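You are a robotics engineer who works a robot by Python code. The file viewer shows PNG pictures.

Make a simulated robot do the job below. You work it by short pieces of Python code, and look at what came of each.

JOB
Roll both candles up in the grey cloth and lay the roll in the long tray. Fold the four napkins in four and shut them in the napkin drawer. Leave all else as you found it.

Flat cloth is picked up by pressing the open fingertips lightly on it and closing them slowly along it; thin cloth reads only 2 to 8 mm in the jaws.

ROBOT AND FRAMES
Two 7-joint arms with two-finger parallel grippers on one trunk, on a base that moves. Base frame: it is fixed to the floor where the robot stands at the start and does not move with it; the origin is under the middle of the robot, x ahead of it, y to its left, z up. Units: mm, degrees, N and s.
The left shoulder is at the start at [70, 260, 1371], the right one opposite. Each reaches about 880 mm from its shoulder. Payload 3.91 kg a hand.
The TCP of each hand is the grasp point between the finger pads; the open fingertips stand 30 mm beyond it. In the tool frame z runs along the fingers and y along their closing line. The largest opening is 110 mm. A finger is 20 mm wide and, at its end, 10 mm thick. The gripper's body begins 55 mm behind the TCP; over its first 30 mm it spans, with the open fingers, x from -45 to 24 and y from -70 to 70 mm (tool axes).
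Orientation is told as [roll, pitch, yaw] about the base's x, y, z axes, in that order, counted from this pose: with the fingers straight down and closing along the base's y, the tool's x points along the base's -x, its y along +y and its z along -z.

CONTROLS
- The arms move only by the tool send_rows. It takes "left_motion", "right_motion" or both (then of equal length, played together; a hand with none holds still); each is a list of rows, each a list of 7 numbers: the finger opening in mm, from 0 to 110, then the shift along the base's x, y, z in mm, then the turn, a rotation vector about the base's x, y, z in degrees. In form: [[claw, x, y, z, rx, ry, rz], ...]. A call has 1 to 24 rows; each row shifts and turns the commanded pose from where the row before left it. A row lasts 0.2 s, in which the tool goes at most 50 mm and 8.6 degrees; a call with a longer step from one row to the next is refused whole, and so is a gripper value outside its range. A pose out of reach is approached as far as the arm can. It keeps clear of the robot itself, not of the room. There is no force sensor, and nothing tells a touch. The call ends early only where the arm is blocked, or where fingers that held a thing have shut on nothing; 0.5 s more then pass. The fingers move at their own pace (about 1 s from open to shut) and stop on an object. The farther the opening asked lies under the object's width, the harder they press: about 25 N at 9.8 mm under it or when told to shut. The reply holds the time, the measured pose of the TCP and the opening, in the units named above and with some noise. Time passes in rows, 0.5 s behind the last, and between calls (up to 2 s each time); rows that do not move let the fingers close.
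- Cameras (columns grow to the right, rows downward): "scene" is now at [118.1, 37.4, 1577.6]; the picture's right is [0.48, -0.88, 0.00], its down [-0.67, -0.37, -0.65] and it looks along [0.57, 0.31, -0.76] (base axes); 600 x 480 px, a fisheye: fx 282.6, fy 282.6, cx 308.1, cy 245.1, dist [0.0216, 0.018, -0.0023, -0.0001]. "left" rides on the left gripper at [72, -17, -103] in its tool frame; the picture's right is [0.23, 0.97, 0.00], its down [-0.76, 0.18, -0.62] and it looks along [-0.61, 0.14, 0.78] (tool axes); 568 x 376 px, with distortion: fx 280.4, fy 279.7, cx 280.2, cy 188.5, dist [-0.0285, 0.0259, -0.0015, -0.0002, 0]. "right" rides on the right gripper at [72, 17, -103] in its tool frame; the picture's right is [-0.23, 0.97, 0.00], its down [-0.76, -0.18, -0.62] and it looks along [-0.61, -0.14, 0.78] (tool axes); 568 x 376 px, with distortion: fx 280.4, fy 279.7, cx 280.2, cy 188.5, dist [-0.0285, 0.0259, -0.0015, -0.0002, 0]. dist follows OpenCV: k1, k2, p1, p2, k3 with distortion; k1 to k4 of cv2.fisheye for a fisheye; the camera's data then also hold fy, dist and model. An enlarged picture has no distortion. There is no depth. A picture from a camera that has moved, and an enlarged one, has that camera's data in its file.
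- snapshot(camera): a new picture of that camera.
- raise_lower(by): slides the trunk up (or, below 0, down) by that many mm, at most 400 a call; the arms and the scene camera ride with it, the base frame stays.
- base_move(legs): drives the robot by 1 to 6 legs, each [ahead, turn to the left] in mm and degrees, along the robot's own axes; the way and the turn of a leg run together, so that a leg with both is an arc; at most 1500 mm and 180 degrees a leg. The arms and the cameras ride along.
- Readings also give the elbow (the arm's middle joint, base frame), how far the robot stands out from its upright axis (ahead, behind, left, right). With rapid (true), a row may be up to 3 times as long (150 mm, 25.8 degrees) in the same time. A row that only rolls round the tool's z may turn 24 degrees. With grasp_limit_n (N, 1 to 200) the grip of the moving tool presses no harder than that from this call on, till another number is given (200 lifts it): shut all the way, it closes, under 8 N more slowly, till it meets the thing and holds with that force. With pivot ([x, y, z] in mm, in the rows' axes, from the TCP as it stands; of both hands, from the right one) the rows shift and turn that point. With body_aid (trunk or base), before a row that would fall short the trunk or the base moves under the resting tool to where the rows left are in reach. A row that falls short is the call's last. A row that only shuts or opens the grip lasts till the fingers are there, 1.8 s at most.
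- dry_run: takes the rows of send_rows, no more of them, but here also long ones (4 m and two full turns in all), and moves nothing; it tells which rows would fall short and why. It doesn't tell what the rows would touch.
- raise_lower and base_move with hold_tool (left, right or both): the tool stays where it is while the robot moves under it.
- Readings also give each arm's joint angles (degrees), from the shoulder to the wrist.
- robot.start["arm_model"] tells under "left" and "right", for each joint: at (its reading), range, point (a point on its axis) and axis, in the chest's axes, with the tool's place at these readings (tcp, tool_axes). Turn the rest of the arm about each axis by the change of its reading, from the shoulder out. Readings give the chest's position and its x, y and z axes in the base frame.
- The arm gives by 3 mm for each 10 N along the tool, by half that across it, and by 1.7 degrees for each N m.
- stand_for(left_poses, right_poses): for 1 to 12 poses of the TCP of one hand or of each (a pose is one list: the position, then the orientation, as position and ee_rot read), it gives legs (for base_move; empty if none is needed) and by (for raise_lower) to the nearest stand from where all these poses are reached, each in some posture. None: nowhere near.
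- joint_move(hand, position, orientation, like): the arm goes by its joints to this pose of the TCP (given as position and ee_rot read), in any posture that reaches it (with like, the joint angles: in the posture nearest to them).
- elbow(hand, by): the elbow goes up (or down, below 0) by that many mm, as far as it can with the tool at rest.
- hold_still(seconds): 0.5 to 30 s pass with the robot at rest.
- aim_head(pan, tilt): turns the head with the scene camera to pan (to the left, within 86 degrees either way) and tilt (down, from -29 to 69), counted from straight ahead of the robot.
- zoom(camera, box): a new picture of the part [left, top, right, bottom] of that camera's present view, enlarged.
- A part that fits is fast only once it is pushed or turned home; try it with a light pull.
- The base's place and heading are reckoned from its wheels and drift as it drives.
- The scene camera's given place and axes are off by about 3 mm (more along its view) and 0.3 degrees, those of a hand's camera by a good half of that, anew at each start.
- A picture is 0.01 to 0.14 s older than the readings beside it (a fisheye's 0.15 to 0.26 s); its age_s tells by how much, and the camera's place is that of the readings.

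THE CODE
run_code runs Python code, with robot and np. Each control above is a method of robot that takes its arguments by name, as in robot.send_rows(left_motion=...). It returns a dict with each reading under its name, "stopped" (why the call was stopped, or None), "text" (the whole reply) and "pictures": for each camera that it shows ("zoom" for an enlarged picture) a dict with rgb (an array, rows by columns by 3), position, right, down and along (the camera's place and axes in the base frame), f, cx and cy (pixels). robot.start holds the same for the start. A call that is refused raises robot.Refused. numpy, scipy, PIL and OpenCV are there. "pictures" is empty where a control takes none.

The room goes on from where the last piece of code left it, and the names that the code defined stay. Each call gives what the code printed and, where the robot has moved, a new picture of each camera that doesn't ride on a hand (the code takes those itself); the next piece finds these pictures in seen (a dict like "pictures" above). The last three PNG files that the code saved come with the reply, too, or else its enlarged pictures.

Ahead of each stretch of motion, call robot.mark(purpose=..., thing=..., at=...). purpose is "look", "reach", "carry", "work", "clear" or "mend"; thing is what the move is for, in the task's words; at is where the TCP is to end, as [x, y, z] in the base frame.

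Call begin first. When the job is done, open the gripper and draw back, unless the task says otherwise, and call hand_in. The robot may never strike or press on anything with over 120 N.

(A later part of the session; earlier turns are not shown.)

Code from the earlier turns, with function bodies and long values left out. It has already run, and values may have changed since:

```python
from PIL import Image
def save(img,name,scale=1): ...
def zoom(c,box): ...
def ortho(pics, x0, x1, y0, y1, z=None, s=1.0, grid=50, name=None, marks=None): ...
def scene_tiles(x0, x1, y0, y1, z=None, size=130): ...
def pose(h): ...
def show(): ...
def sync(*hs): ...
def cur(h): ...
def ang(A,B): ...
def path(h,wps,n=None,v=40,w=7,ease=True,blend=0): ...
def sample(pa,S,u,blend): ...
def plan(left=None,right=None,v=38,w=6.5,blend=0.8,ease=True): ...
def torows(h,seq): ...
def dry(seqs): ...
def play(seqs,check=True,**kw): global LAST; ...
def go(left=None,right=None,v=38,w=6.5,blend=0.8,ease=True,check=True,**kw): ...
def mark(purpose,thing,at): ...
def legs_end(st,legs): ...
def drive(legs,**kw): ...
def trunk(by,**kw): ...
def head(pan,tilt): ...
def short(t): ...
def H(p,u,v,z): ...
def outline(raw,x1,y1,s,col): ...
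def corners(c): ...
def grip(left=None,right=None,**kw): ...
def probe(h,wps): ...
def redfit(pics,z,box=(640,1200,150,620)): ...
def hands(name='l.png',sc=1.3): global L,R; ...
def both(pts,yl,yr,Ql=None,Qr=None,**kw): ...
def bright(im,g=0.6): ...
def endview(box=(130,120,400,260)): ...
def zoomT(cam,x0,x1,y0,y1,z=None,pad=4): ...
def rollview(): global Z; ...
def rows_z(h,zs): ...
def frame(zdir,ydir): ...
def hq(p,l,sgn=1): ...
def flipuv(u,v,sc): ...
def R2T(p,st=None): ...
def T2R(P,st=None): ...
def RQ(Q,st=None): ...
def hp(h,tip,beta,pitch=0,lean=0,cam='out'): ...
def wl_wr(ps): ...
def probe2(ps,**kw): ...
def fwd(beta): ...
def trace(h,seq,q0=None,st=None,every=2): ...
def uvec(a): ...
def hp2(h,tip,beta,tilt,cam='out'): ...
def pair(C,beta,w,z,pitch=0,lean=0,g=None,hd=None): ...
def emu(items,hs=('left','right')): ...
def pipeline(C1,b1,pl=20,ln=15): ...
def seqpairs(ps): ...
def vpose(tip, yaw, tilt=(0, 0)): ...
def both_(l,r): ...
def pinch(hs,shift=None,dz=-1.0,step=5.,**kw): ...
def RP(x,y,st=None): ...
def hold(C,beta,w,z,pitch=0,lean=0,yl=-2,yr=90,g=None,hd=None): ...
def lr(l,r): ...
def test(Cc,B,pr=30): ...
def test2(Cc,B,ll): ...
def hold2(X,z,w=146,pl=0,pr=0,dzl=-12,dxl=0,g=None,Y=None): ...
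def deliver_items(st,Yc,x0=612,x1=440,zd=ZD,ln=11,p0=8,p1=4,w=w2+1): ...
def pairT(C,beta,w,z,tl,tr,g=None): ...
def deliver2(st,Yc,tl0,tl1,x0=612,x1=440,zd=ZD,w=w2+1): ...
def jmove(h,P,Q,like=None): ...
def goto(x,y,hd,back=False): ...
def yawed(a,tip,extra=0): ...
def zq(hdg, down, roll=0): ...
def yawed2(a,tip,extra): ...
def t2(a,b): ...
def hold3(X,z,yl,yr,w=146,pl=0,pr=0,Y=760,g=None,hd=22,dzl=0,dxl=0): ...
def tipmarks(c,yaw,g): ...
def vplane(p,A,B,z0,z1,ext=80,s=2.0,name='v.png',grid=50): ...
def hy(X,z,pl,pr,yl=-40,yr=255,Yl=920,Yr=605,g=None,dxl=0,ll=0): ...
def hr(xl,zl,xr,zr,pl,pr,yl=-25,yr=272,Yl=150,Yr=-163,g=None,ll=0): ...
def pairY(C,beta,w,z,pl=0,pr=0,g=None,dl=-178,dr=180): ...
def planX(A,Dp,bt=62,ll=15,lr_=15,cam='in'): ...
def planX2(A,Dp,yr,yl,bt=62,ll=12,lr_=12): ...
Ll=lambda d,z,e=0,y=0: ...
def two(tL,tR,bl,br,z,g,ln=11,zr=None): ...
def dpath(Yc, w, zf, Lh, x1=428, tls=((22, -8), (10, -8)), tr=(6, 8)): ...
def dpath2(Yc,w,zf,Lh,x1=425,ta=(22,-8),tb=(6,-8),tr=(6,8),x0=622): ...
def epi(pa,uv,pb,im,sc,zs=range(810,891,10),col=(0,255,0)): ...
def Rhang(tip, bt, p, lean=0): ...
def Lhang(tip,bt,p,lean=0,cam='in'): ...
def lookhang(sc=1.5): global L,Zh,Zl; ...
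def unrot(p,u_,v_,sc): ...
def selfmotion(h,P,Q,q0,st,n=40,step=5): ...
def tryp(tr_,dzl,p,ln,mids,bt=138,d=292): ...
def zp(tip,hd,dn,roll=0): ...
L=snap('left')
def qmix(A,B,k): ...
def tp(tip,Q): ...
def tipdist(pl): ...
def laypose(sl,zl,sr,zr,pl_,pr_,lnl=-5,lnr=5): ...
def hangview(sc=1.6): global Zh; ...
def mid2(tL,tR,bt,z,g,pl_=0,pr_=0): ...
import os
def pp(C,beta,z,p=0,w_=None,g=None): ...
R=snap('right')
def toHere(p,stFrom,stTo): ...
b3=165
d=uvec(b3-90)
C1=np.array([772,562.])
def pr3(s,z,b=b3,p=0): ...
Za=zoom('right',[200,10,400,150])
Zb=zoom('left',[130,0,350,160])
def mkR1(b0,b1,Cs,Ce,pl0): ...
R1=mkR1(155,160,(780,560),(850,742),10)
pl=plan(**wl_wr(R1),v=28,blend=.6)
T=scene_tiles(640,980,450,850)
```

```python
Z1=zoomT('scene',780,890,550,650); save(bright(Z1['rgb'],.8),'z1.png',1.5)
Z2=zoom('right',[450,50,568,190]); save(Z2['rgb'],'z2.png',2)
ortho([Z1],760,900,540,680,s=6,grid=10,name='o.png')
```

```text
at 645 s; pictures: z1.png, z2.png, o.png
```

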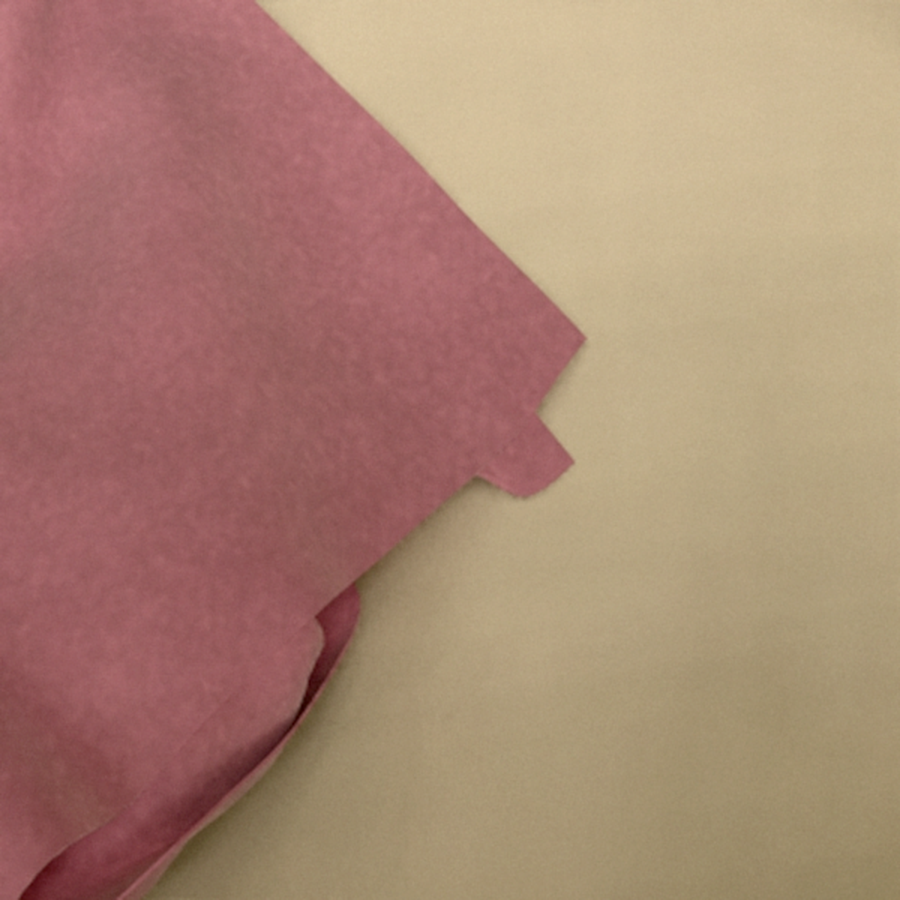

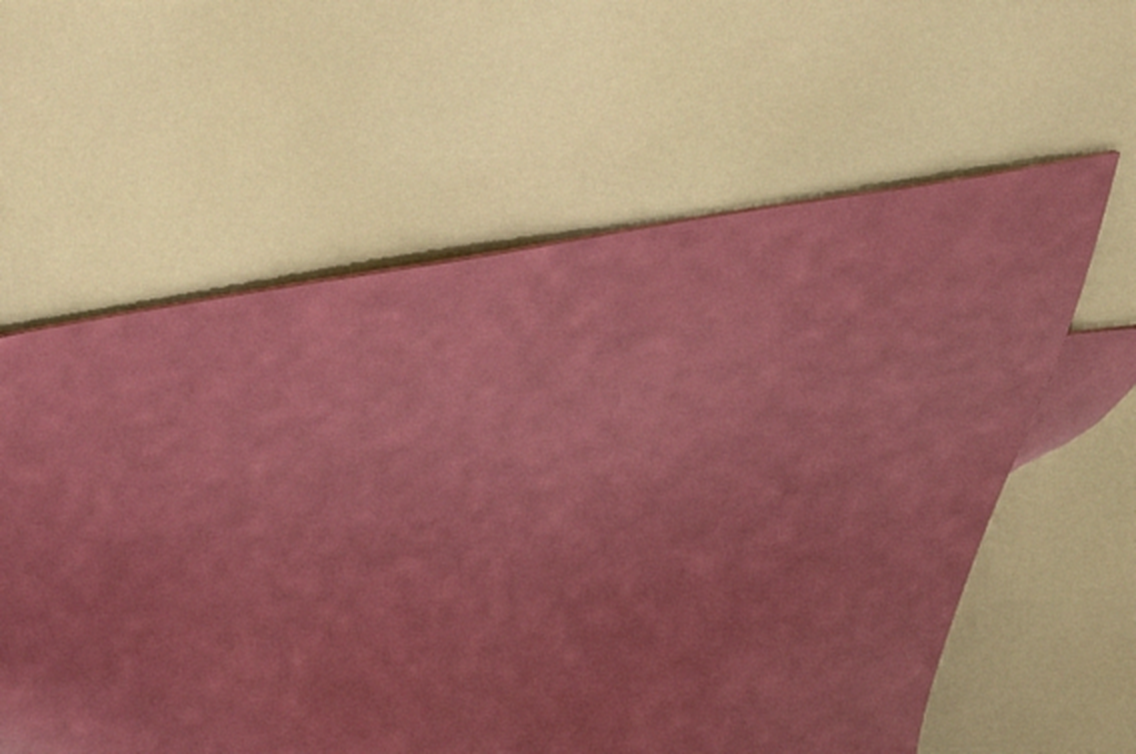

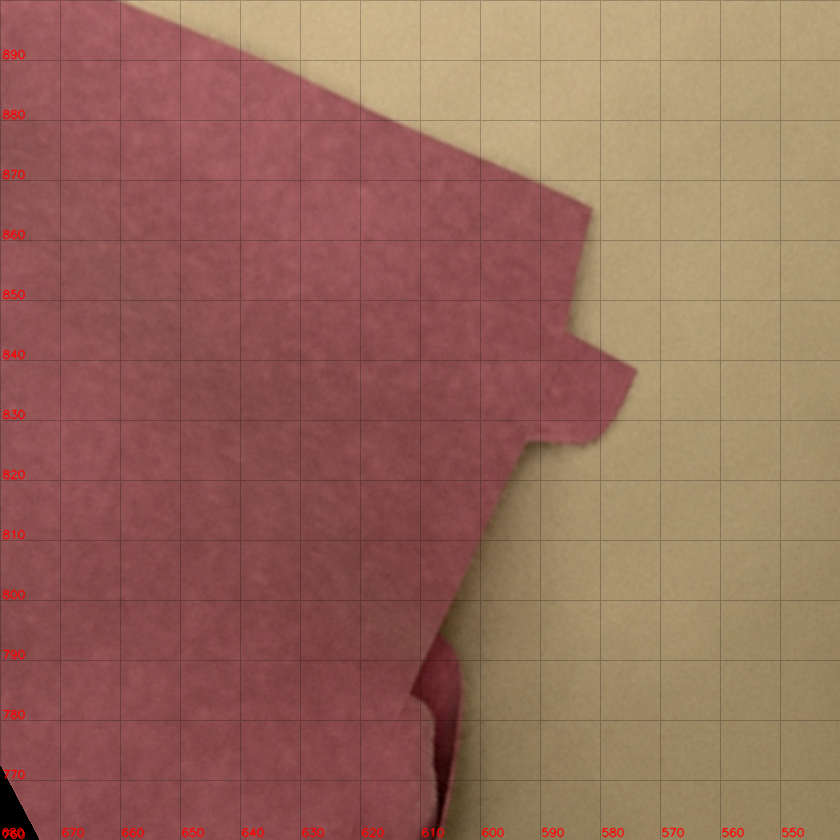

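```python
Pl,Ql,_=cur('left'); Pr,Qr,_=cur('right')
up={'left':(Pl+np.r_[6*uvec(70),62],Ql,30.),'right':(Pr+np.r_[6*uvec(70),62],Qr,30.)}
mark('mend','pink napkin',up['right'][0])
grip(left=18.,right=18.)
go(**wl_wr([up]),v=32)
drive([[0,-13]])
T=scene_tiles(660,960,520,800); ortho(T,640,980,500,840,s=2.6,name='o.png'); hands('l.png',1.4); show()
hv={'left':hp2('left',[893,706,850],65,-25*uvec(65))+(34.,),'right':vpose([850,598,845],155)+(34.,)}
print(probe2([hv]))
```

```text
left [842.  683.7 899.9] z-axis [ 0.16 -0.1  -0.98] y-axis [0.55 0.84 0.  ] w 29.7 q [85, 13, -117, 100, -53, -16, 121] elb [ 722.  904. 1272.]
right [972.8 599.5 899.3] z-axis [-0.16  0.1  -0.98] y-axis [-0.54 -0.84  0.  ] w 29.7 q [83, 2, -115, 60, -60, 16, 24] elb [ 919.  375. 1259.]
stand [ 417.1  453.9   20.5 1319. ] out [650.0, 280.0, 380.0, 330.0] t 648.2 stopped None 10:08
OK
at 648 s; pictures: scene, o.png, l.png
```

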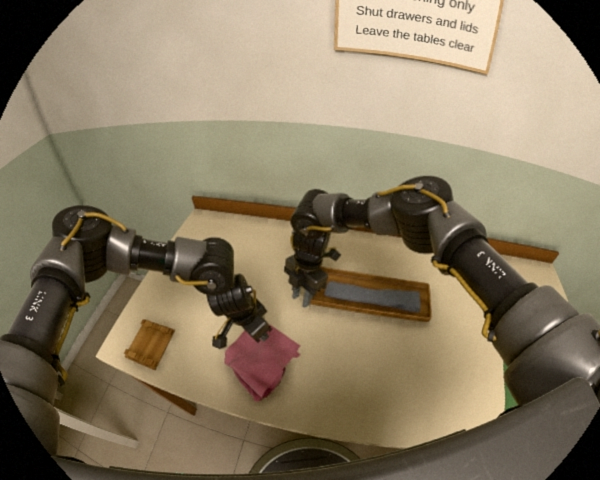

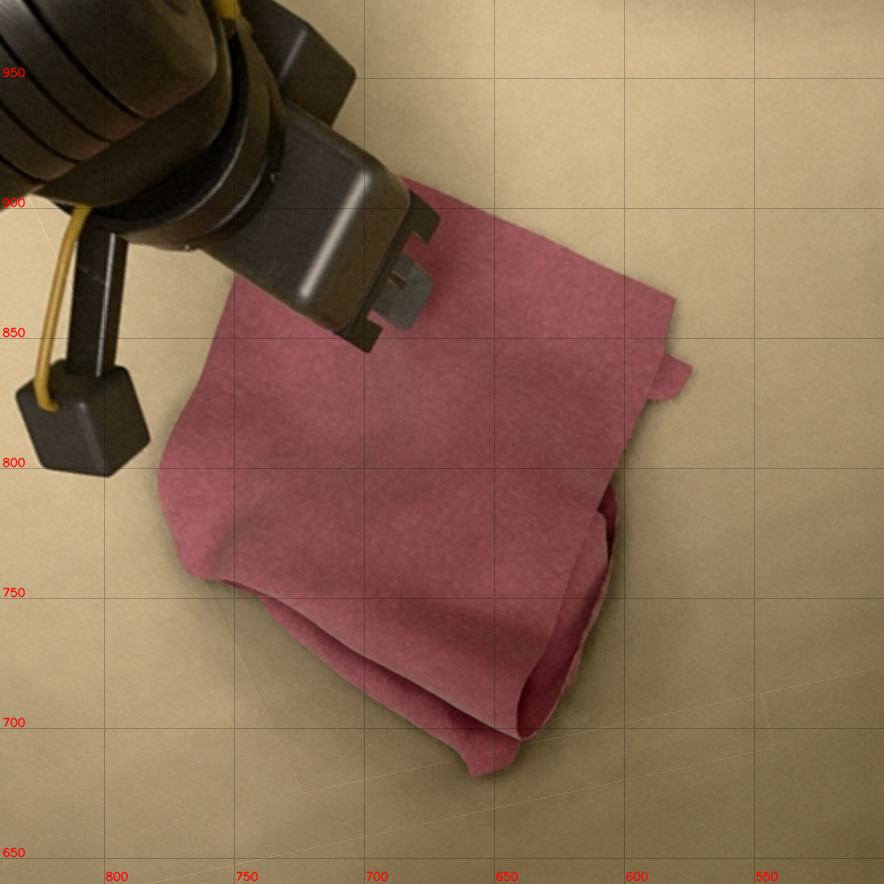

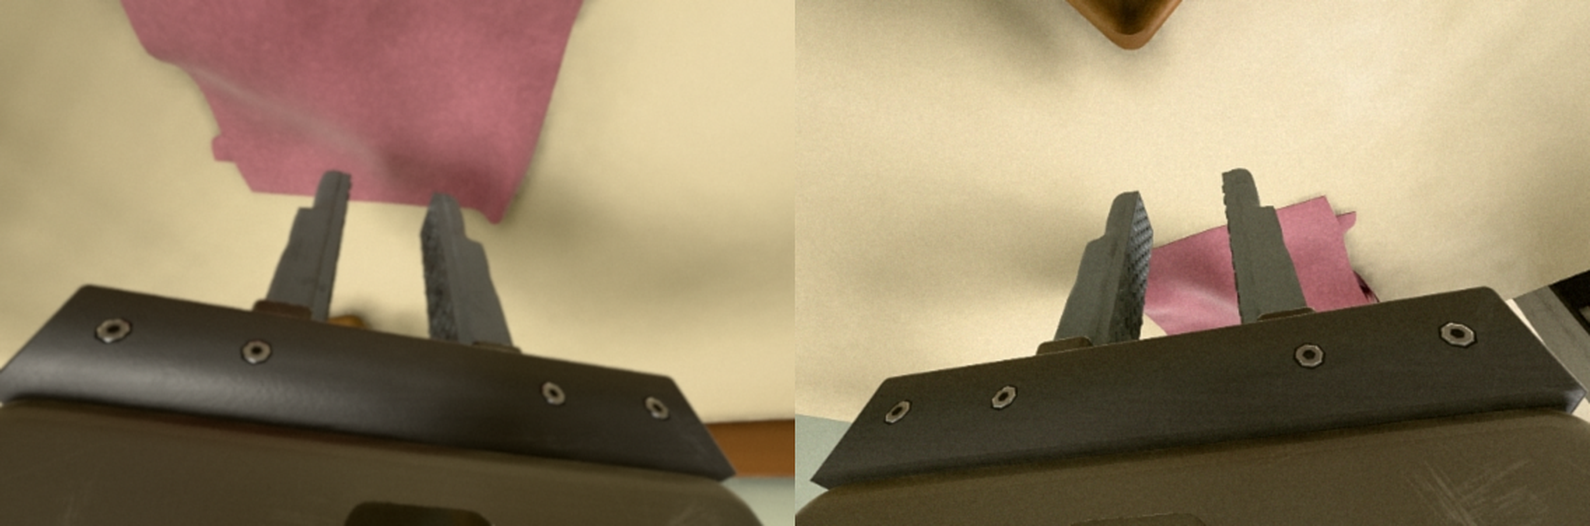

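```python
ZL=zoom('left',[130,50,400,190]); ZR=zoom('right',[200,110,430,260])
def ab(pa,pb,x0,x1,y0,y1,s=3,grid=20,marks=None,name='ab.png'):
    ortho(pa,x0,x1,y0,y1,s=s,name='a.png',grid=grid,marks=marks); ortho(pb,x0,x1,y0,y1,s=s,name='b.png',grid=grid,marks=marks)
    save(np.hstack([np.array(Image.open('a.png')),np.array(Image.open('b.png'))]),name); os.remove('a.png'); os.remove('b.png')
ab([L,ZL],[R,ZR],780,960,550,780,s=3.4)
```

```text
at 648 s; pictures: ab.png
```

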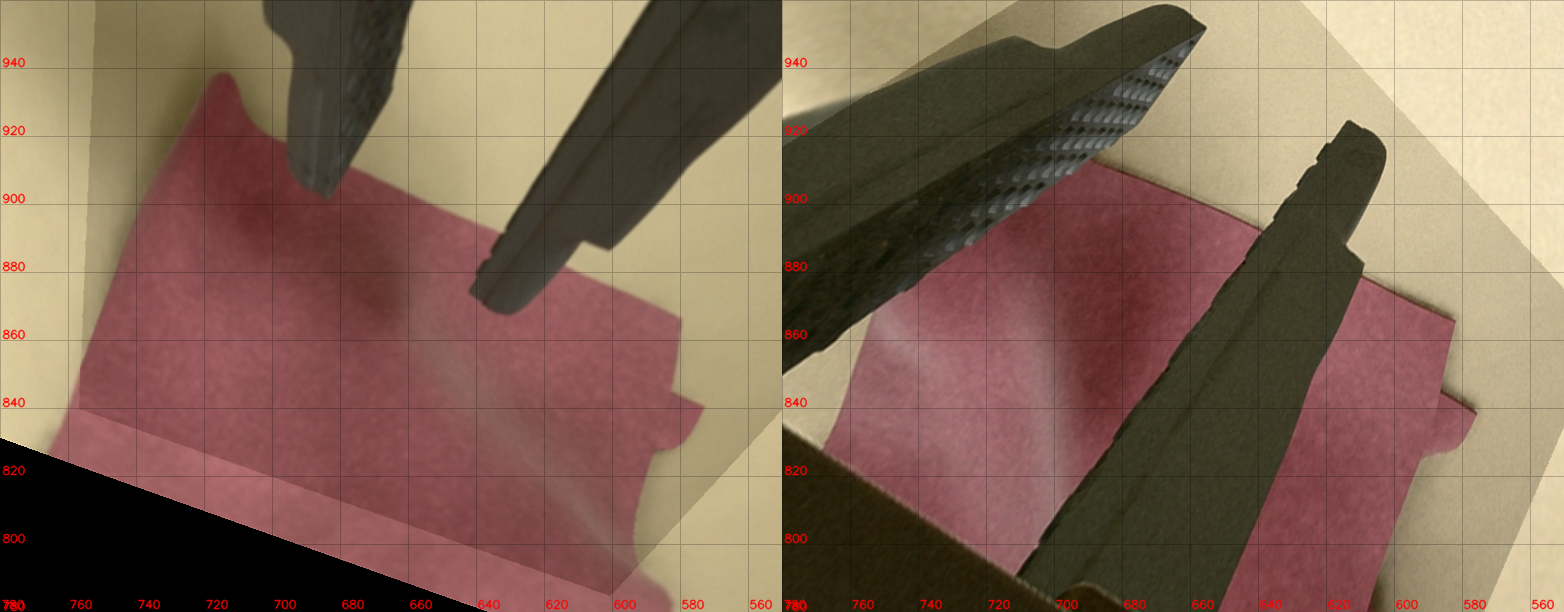

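```python
ua=uvec(-25); ub=uvec(65)
def rtab(c,z,tilt,g=32.):
    P,Q=vpose([0,0,0],155,tilt*ub); tip=np.r_[c,z]-(g/2+7)*Q[:,1]
    return (tip-30*Q[:,2],Q,g)
c0=np.array([836,588.])-7*ub; c1=c0+18*uvec(-18)
def lcr(z,ln=20,g=32.): return hp2('left',[897.5,713.5,z],65,-ln*ub)+(g,)
h1={'left':lcr(850),'right':rtab(c0,845,10)}
h2={'left':lcr(822),'right':rtab(c0,812,10)}
seq=[h1,h2,{'left':lcr(803),'right':rtab(c0,800.6,10)},{'left':lcr(803),'right':rtab(c1,800.6,10)},{'left':lcr(803),'right':rtab(c1+16*ub,800.2,0)}]
print(probe2(seq)); print(rtab(c0,800,10)[1].round(2))
mark('mend','pink napkin',seq[2]['right'][0])
go(**wl_wr([h1,h2]),v=30,w=8)
hands('l.png',1.4)
ZR=zoom('right',[200,80,400,220]); ZL=zoom('left',[160,70,400,230])
ortho([L,ZL],850,950,660,760,s=7,grid=10,name='a.png',marks=tipmarks([897.5,713.5],65,32)); ortho([R,ZR],800,900,550,650,s=7,grid=10,name='b.png',marks=[c0,c0+10*ua,c0-10*ua,c1])
save(np.hstack([np.array(Image.open('a.png')),np.array(Image.open('b.png'))]),'ab.png'); os.remove('a.png'); os.remove('b.png'); show()
```

```text
OK
[[ 0.91 -0.42  0.07]
 [-0.42 -0.89  0.16]
 [ 0.   -0.17 -0.98]]
left [901.7 723.  850.5] z-axis [-0.15 -0.31 -0.94] y-axis [ 0.91 -0.42 -0.  ] w 32.7 q [81, 4, -128, 59, -46, 30, 18] elb [ 740.  854. 1240.]
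right [839.7 598.4 845.7] z-axis [ 0.08  0.16 -0.98] y-axis [-0.41 -0.89 -0.18] w 32.7 q [76, 3, -116, 92, -56, -22, 42] elb [ 912.  367. 1213.]
stand [ 416.6  455.1   20.5 1318.8] out [650.0, 280.0, 350.0, 330.0] t 651.3 stopped None 10:09
at 651 s; pictures: scene, l.png, ab.png
```

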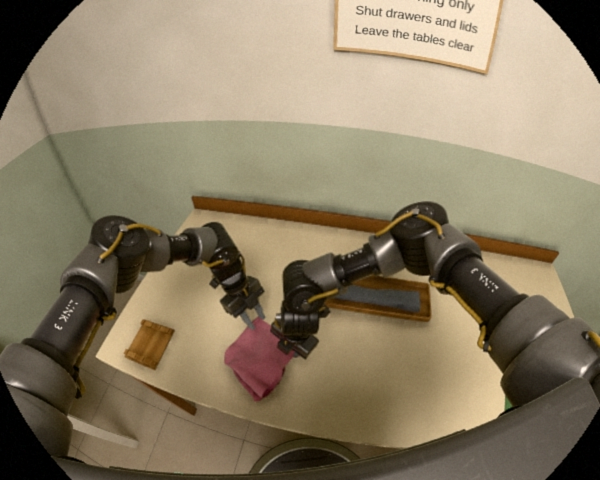

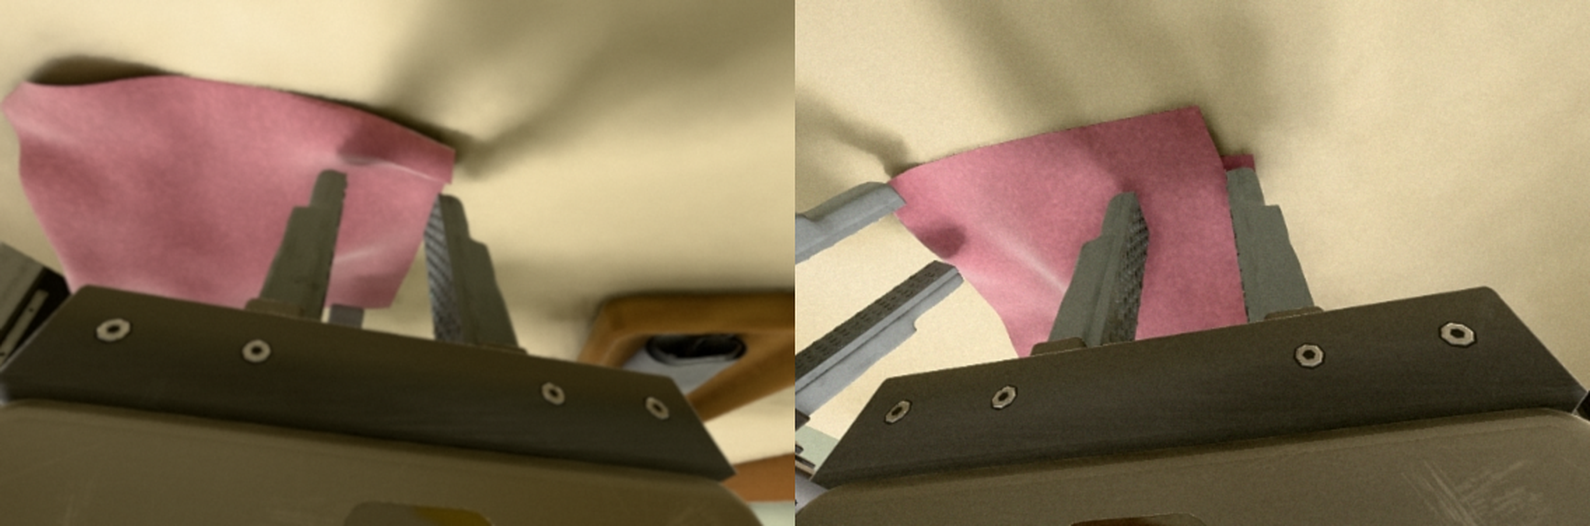

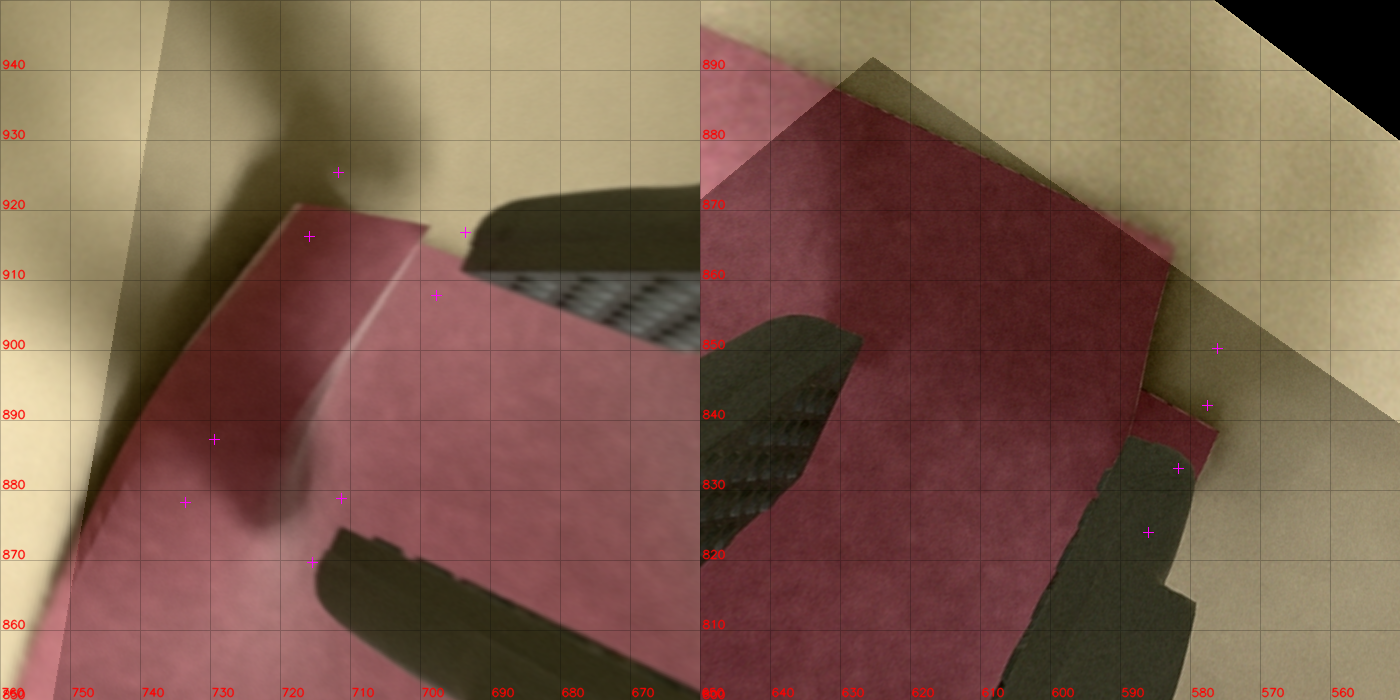

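```python
def lcr(z,ln=20,g=32.): return hp2('left',[892,713,z],65,-ln*ub)+(g,)
c0=np.array([833.5,582.])
go(left=[lcr(805)],right=[rtab(c0,800.6,10)],v=15)
print({h:(pose(h)[0]-cur(h)[0]).round(1) for h in('left','right')})
c1=c0+18*uvec(-19)
go(right=[rtab(c1,800.6,10)],v=8)
print({h:(pose(h)[0]-cur(h)[0]).round(1) for h in('left','right')})
hands('l.png',1.4)
ZR=zoom('right',[200,60,400,200]); ortho([ZR],800,900,550,650,s=7,grid=10,name='b.png',marks=[c1])
```

```text
{'left': array([0.1, 0.2, 0.4]), 'right': array([0. , 0.7, 1.1])}
{'left': array([-0.3,  0.4,  0.6]), 'right': array([-0.9,  1.2,  1.1])}
at 654 s; pictures: scene, l.png, b.png
```

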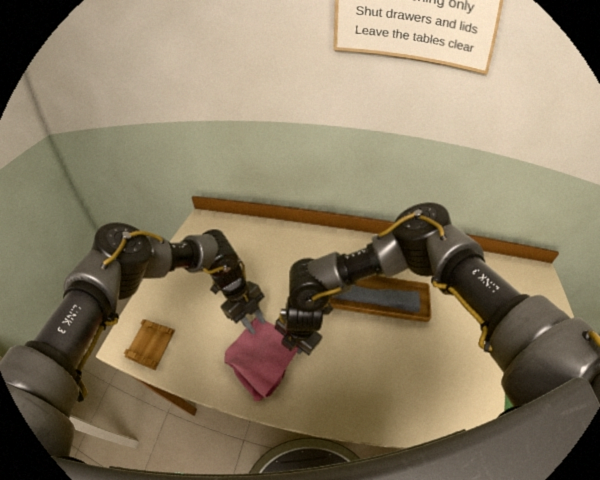

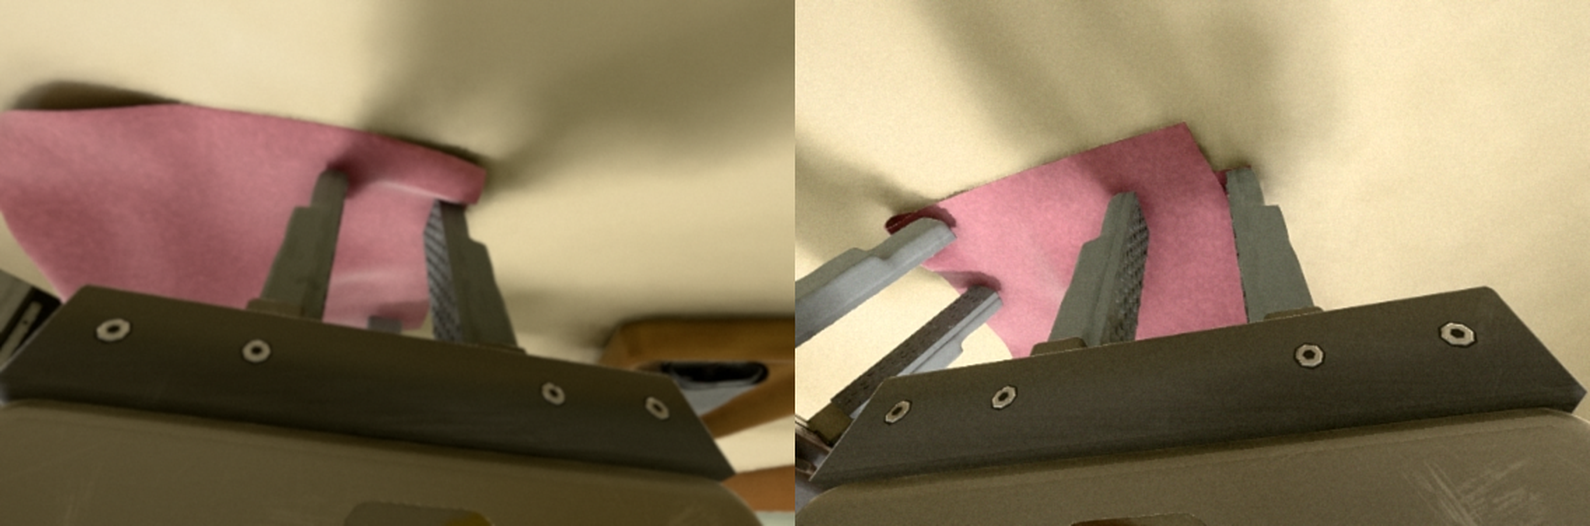

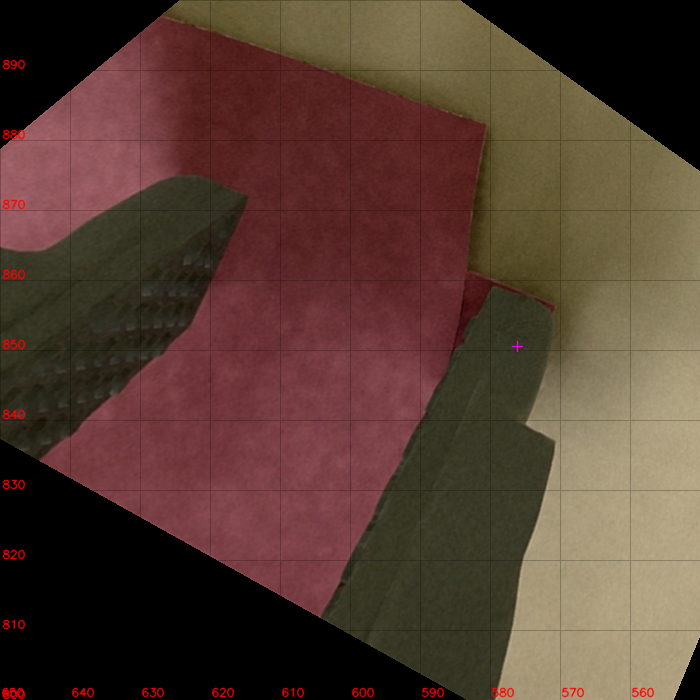

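```python
def rtab2(c,z,tilt,yaw,g=32.):
    P,Q=vpose([0,0,0],yaw,tilt*uvec(yaw-90)); tip=np.r_[c,z]-(g/2+7)*Q[:,1]
    return (tip-30*Q[:,2],Q,g)
go(left=[lcr(802.8)],right=[rtab2(c1,800.5,1.5,165)],v=10,w=4)
print({h:(pose(h)[0]-cur(h)[0]).round(1) for h in('left','right')})
ok=pinch(['left','right'],shift={'left':np.zeros(3),'right':np.r_[16*uvec(75),0]},dz=-0.4,step=3.5)
Za=zoom('left',[190,50,370,190]); Zb=zoom('right',[190,50,370,190]); save(np.hstack([Za['rgb'],Zb['rgb']]),'l.png',1.4); print(ok)
```

```text
{'left': array([0.4, 0.3, 2.1]), 'right': array([-0.2,  0.9,  1.3])}
left off by [1.3 0.3 2.4]
{'left': (3.9, [1.3, 0.3, 2.4]), 'right': (1.8, [-0.3, 0.3, 1.6])}
True
at 658 s; pictures: scene, l.png
```

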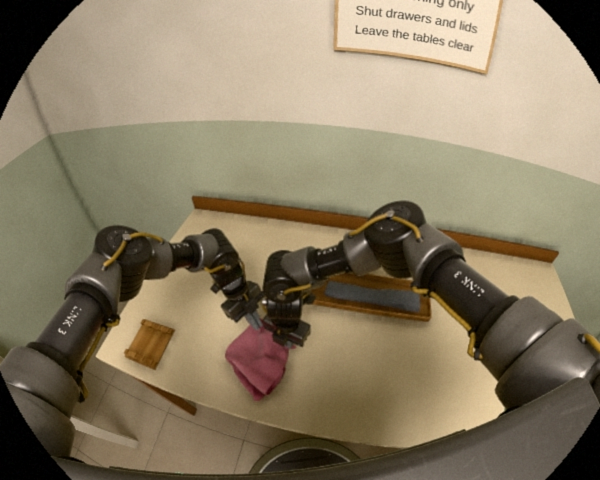

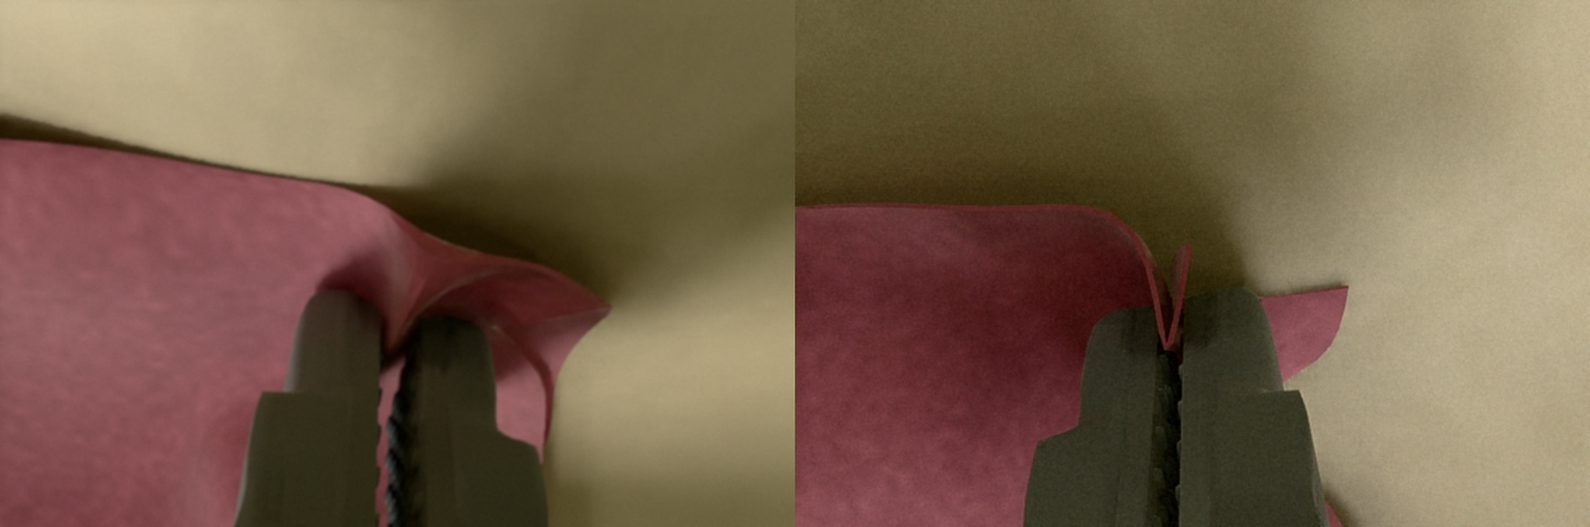

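```python
Pr,Qr,_=cur('right'); tipR=Pr+30*Qr[:,2]; print(tipR)
ub=uvec(72); ua=uvec(-18)
t1=tipR+np.r_[-18*ua+12*ub,0]
def rv(t,z,g=None,yaw=162,tilt=(0,0)): return vpose([t[0],t[1],z],yaw,tilt)+(g,)
ps=[{'left':cur('left')[:2]+(None,),'right':rv(tipR,812)},{'left':hp2('left',[892,713,804],68,-30*ub)+(None,),'right':rv(t1,812)},{'left':hp2('left',[892,713,804],68,-30*ub)+(None,),'right':rv(t1,804)}]
print(probe2(ps))
mark('mend','pink napkin',ps[-1]['right'][0])
go(**wl_wr(ps),v=12,w=5)
hands('l.png',1.4); ZR=zoom('right',[200,60,420,220]); ortho([R,ZR],790,900,550,660,s=7,grid=10,name='b.png'); show()
```

```text
[860.61 613.8  800.7 ]
OK
left off by [0.9 0.5 2.6]
left [897.5 727.8 832.6] z-axis [-0.15 -0.47 -0.87] y-axis [ 0.93 -0.38  0.04] w 1.9 q [76, 7, -124, 51, -44, 38, 13] elb [ 725.  867. 1206.]
right [847.2 631.3 834.6] z-axis [ 0.  0. -1.] y-axis [-0.3  -0.95 -0.  ] w 1.8 q [76, -7, -118, 73, -62, -6, 30] elb [ 882.  430. 1215.]
stand [ 416.3  454.5   20.5 1318. ] out [670.0, 280.0, 360.0, 320.0] t 659.2 stopped None 10:15
at 659 s; pictures: scene, l.png, b.png
```

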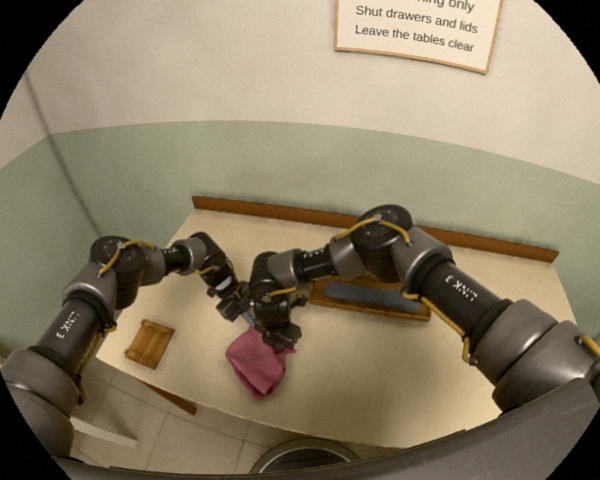

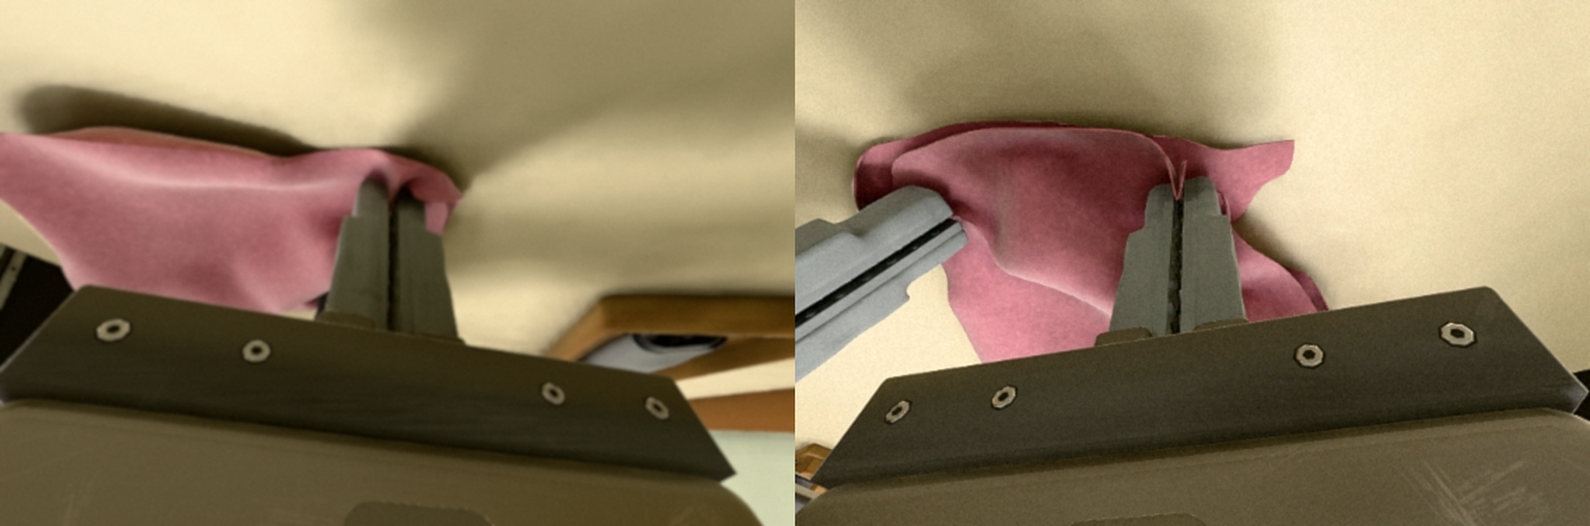

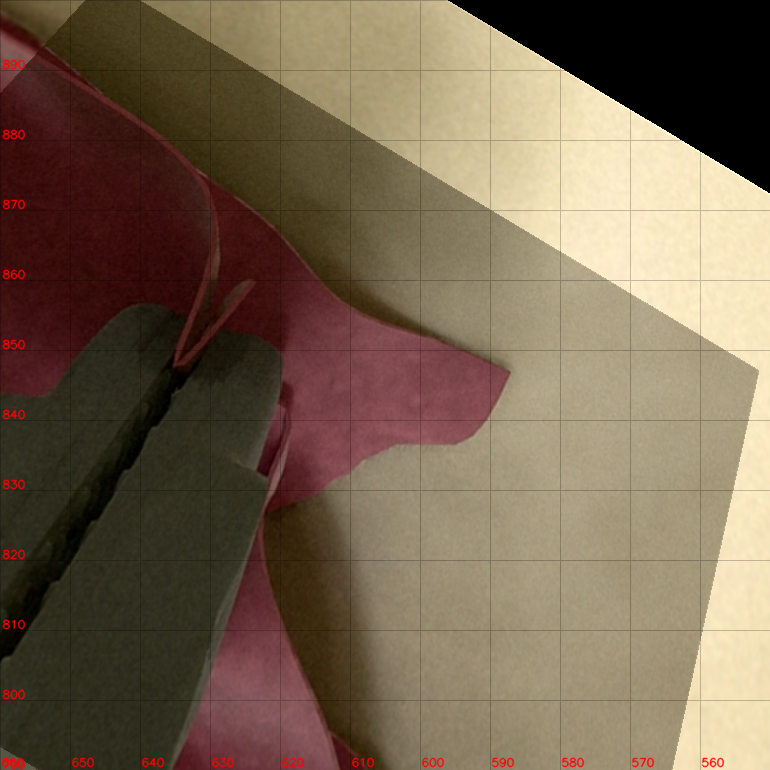

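```python
t2=t1+np.r_[42*ua+6*ub,0]
lft=hp2('left',[892,713,804],68,-30*ub)+(None,)
mark('mend','pink napkin',rv(t2,803)[0])
go(right=[rv(t1,812),rv(t2,812),rv(t2,803)],v=14)
grip(left=16.,right=12.)
Pl,Ql,_=cur('left')
ps=[{'left':(Pl-28*Ql[:,2]+[0,0,12],Ql,24.),'right':rv(t2,838,14.)},
    {'left':vpose([895,700,870],-25,-12*ub)+(30.,),'right':rv([826,510],860,30.,yaw=160,tilt=12*ub)}]
print(probe2(ps)); print(vpose([895,700,870],-25,-12*ub)[1].round(2))
```

```text
left off by [1.4 0.1 2.7]
OK
[[-0.91  0.42 -0.06]
 [ 0.42  0.89 -0.2 ]
 [-0.03 -0.21 -0.98]]
at 662 s; pictures: scene
```

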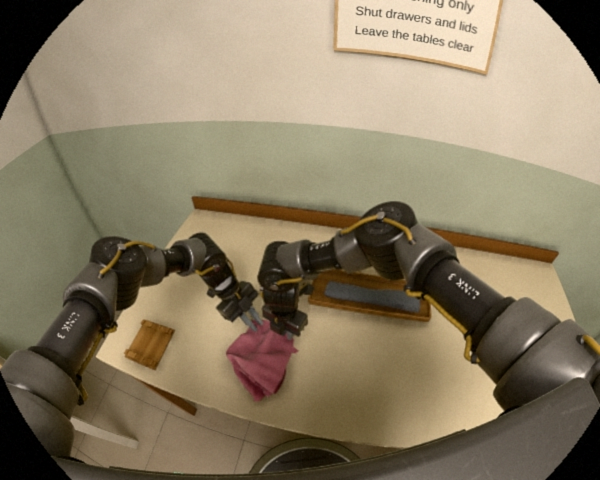

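```python
ps=[{'left':(Pl-28*Ql[:,2]+[0,0,12],Ql,24.),'right':rv(t2,838,14.)},
    {'left':vpose([893,655,862],-22,-6*ub)+(30.,),'right':rv([818,485],855,28.,yaw=160,tilt=12*ub)}]
print(probe2(ps))
mark('mend','pink napkin',[889,624,830])
go(**wl_wr(ps),v=32,w=8)
T=scene_tiles(780,960,540,760); hands('l.png',1.4)
ZL=zoom('left',[120,20,400,200])
ab(T,[L,ZL],790,950,560,740,s=4.2,grid=20); show()
```

```text
OK
left [894.4 658.6 892.2] z-axis [-0.03 -0.1  -0.99] y-axis [ 0.37  0.92 -0.11] w 30.9 q [76, 3, -100, 71, -72, -5, 115] elb [ 740.  841. 1220.]
right [816.  480.1 884.6] z-axis [ 0.07  0.2  -0.98] y-axis [-0.34 -0.92 -0.21] w 28.8 q [80, 20, -119, 120, -56, -32, 43] elb [ 942.  262. 1240.]
stand [ 416.8  454.6   20.5 1319. ] out [600.0, 280.0, 320.0, 440.0] t 665.3 stopped None 10:16
at 665 s; pictures: scene, l.png, ab.png
```

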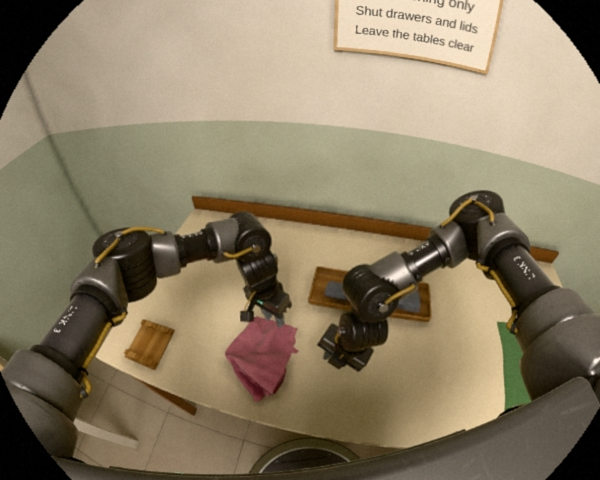

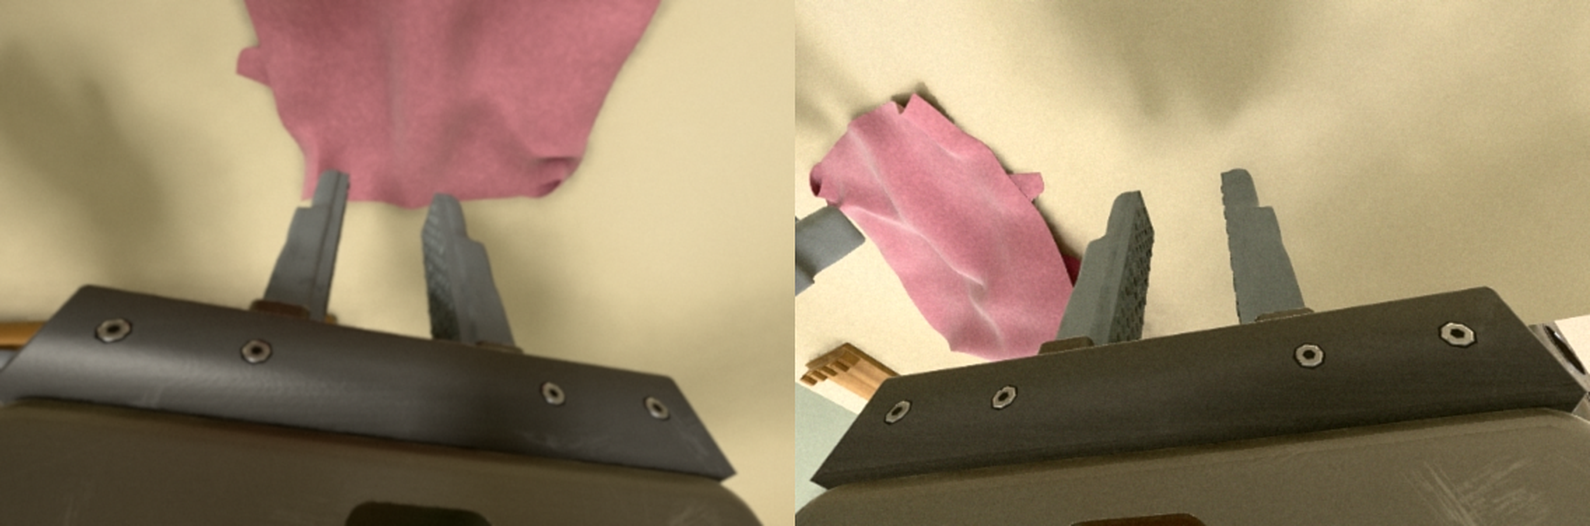

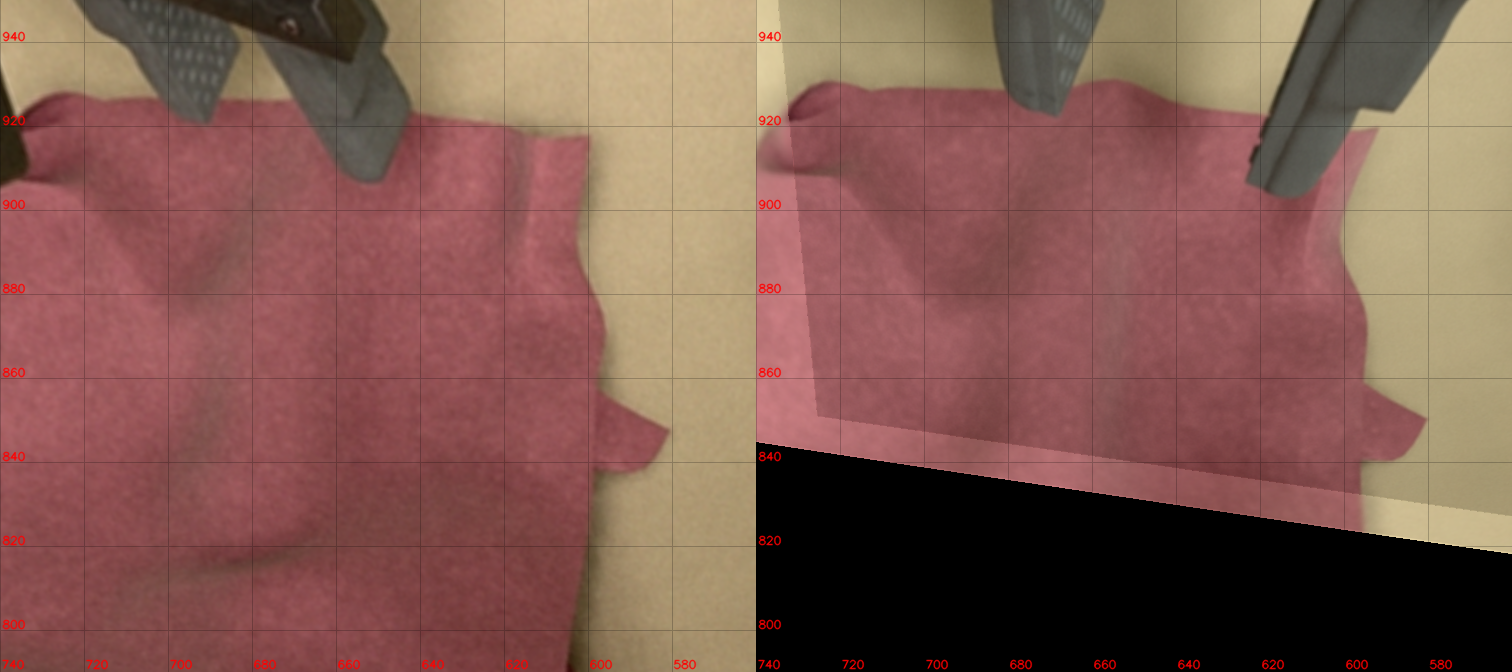

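```python
tP=[906,617]
w1=vpose([tP[0],tP[1]+3,830],-5)+(38.,); w2=vpose([*tP,801.2],-5)+(38.,)
print(probe('left',[w1,w2]))
mark('mend','pink napkin',w2[0])
go(left=[w1,w2],v=22)
ok=pinch(['left'],dz=-1.1)
Za=zoom('left',[190,50,370,190]); save(Za['rgb'],'l.png',1.4); print(ok); show()
```

```text
OK
{'left': (2.4, [0.2, 0.3, 1.2])}
True
left [906.2 617.3 831.3] z-axis [ 0.01 -0.   -1.  ] y-axis [ 0.09  1.   -0.  ] w 2.4 q [69, -8, -102, 54, -70, -12, 127] elb [ 743.  765. 1180.]
right [815.9 480.4 884.7] z-axis [ 0.07  0.2  -0.98] y-axis [-0.34 -0.92 -0.21] w 28.8 q [80, 20, -119, 120, -56, -32, 43] elb [ 942.  262. 1240.]
stand [ 416.5  454.7   20.5 1319. ] out [590.0, 280.0, 320.0, 440.0] t 680.2 stopped None 10:16
at 680 s; pictures: scene, l.png
```

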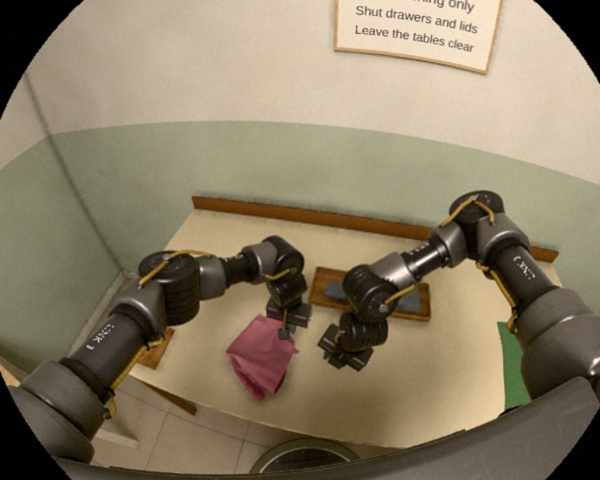

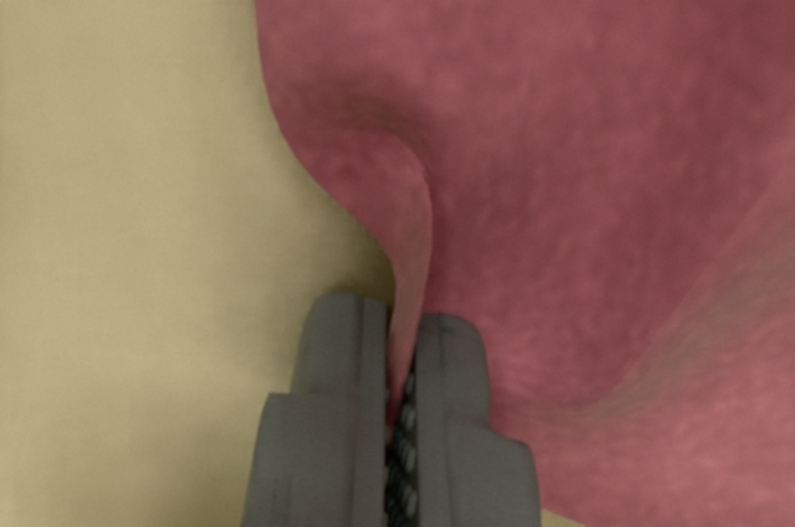

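```python
ps=[{'left':vpose([898,630,855],-15)+(None,),'right':cur('right')[:2]+(28.,)},
    {'left':vpose([868,705,915],-65)+(None,),'right':rv([828,520],855,28.,yaw=160,tilt=8*ub)},
    {'left':vpose([875,835,905],-135)+(None,),'right':rv([848,588],848,28.,yaw=162)}]
print(probe2(ps))
mark('mend','pink napkin',ps[-1]['left'][0])
go(**wl_wr(ps),v=30,w=8)
T=scene_tiles(680,960,540,860); hands('l.png',1.4)
ZR=zoom('right',[180,40,420,220])
ortho(T,640,1000,500,900,s=2.2,name='o.png'); ortho([R,ZR],790,910,540,670,s=6,grid=10,name='b.png'); show()
```

```text
OK
left [874.6 835.2 935.3] z-axis [ 0.  0. -1.] y-axis [ 0.71 -0.71  0.  ] w 2.3 q [93, 19, -124, 85, -58, 6, 1] elb [ 702.  943. 1322.]
right [848.3 589.7 878. ] z-axis [-0. -0. -1.] y-axis [-0.31 -0.95  0.  ] w 28.8 q [81, 0, -115, 89, -64, -8, 37] elb [ 911.  390. 1249.]
stand [ 416.8  454.9   20.5 1319.4] out [650.0, 280.0, 440.0, 330.0] t 684.3 stopped None 10:17
at 685 s; pictures: scene, l.png, o.png, b.png
```

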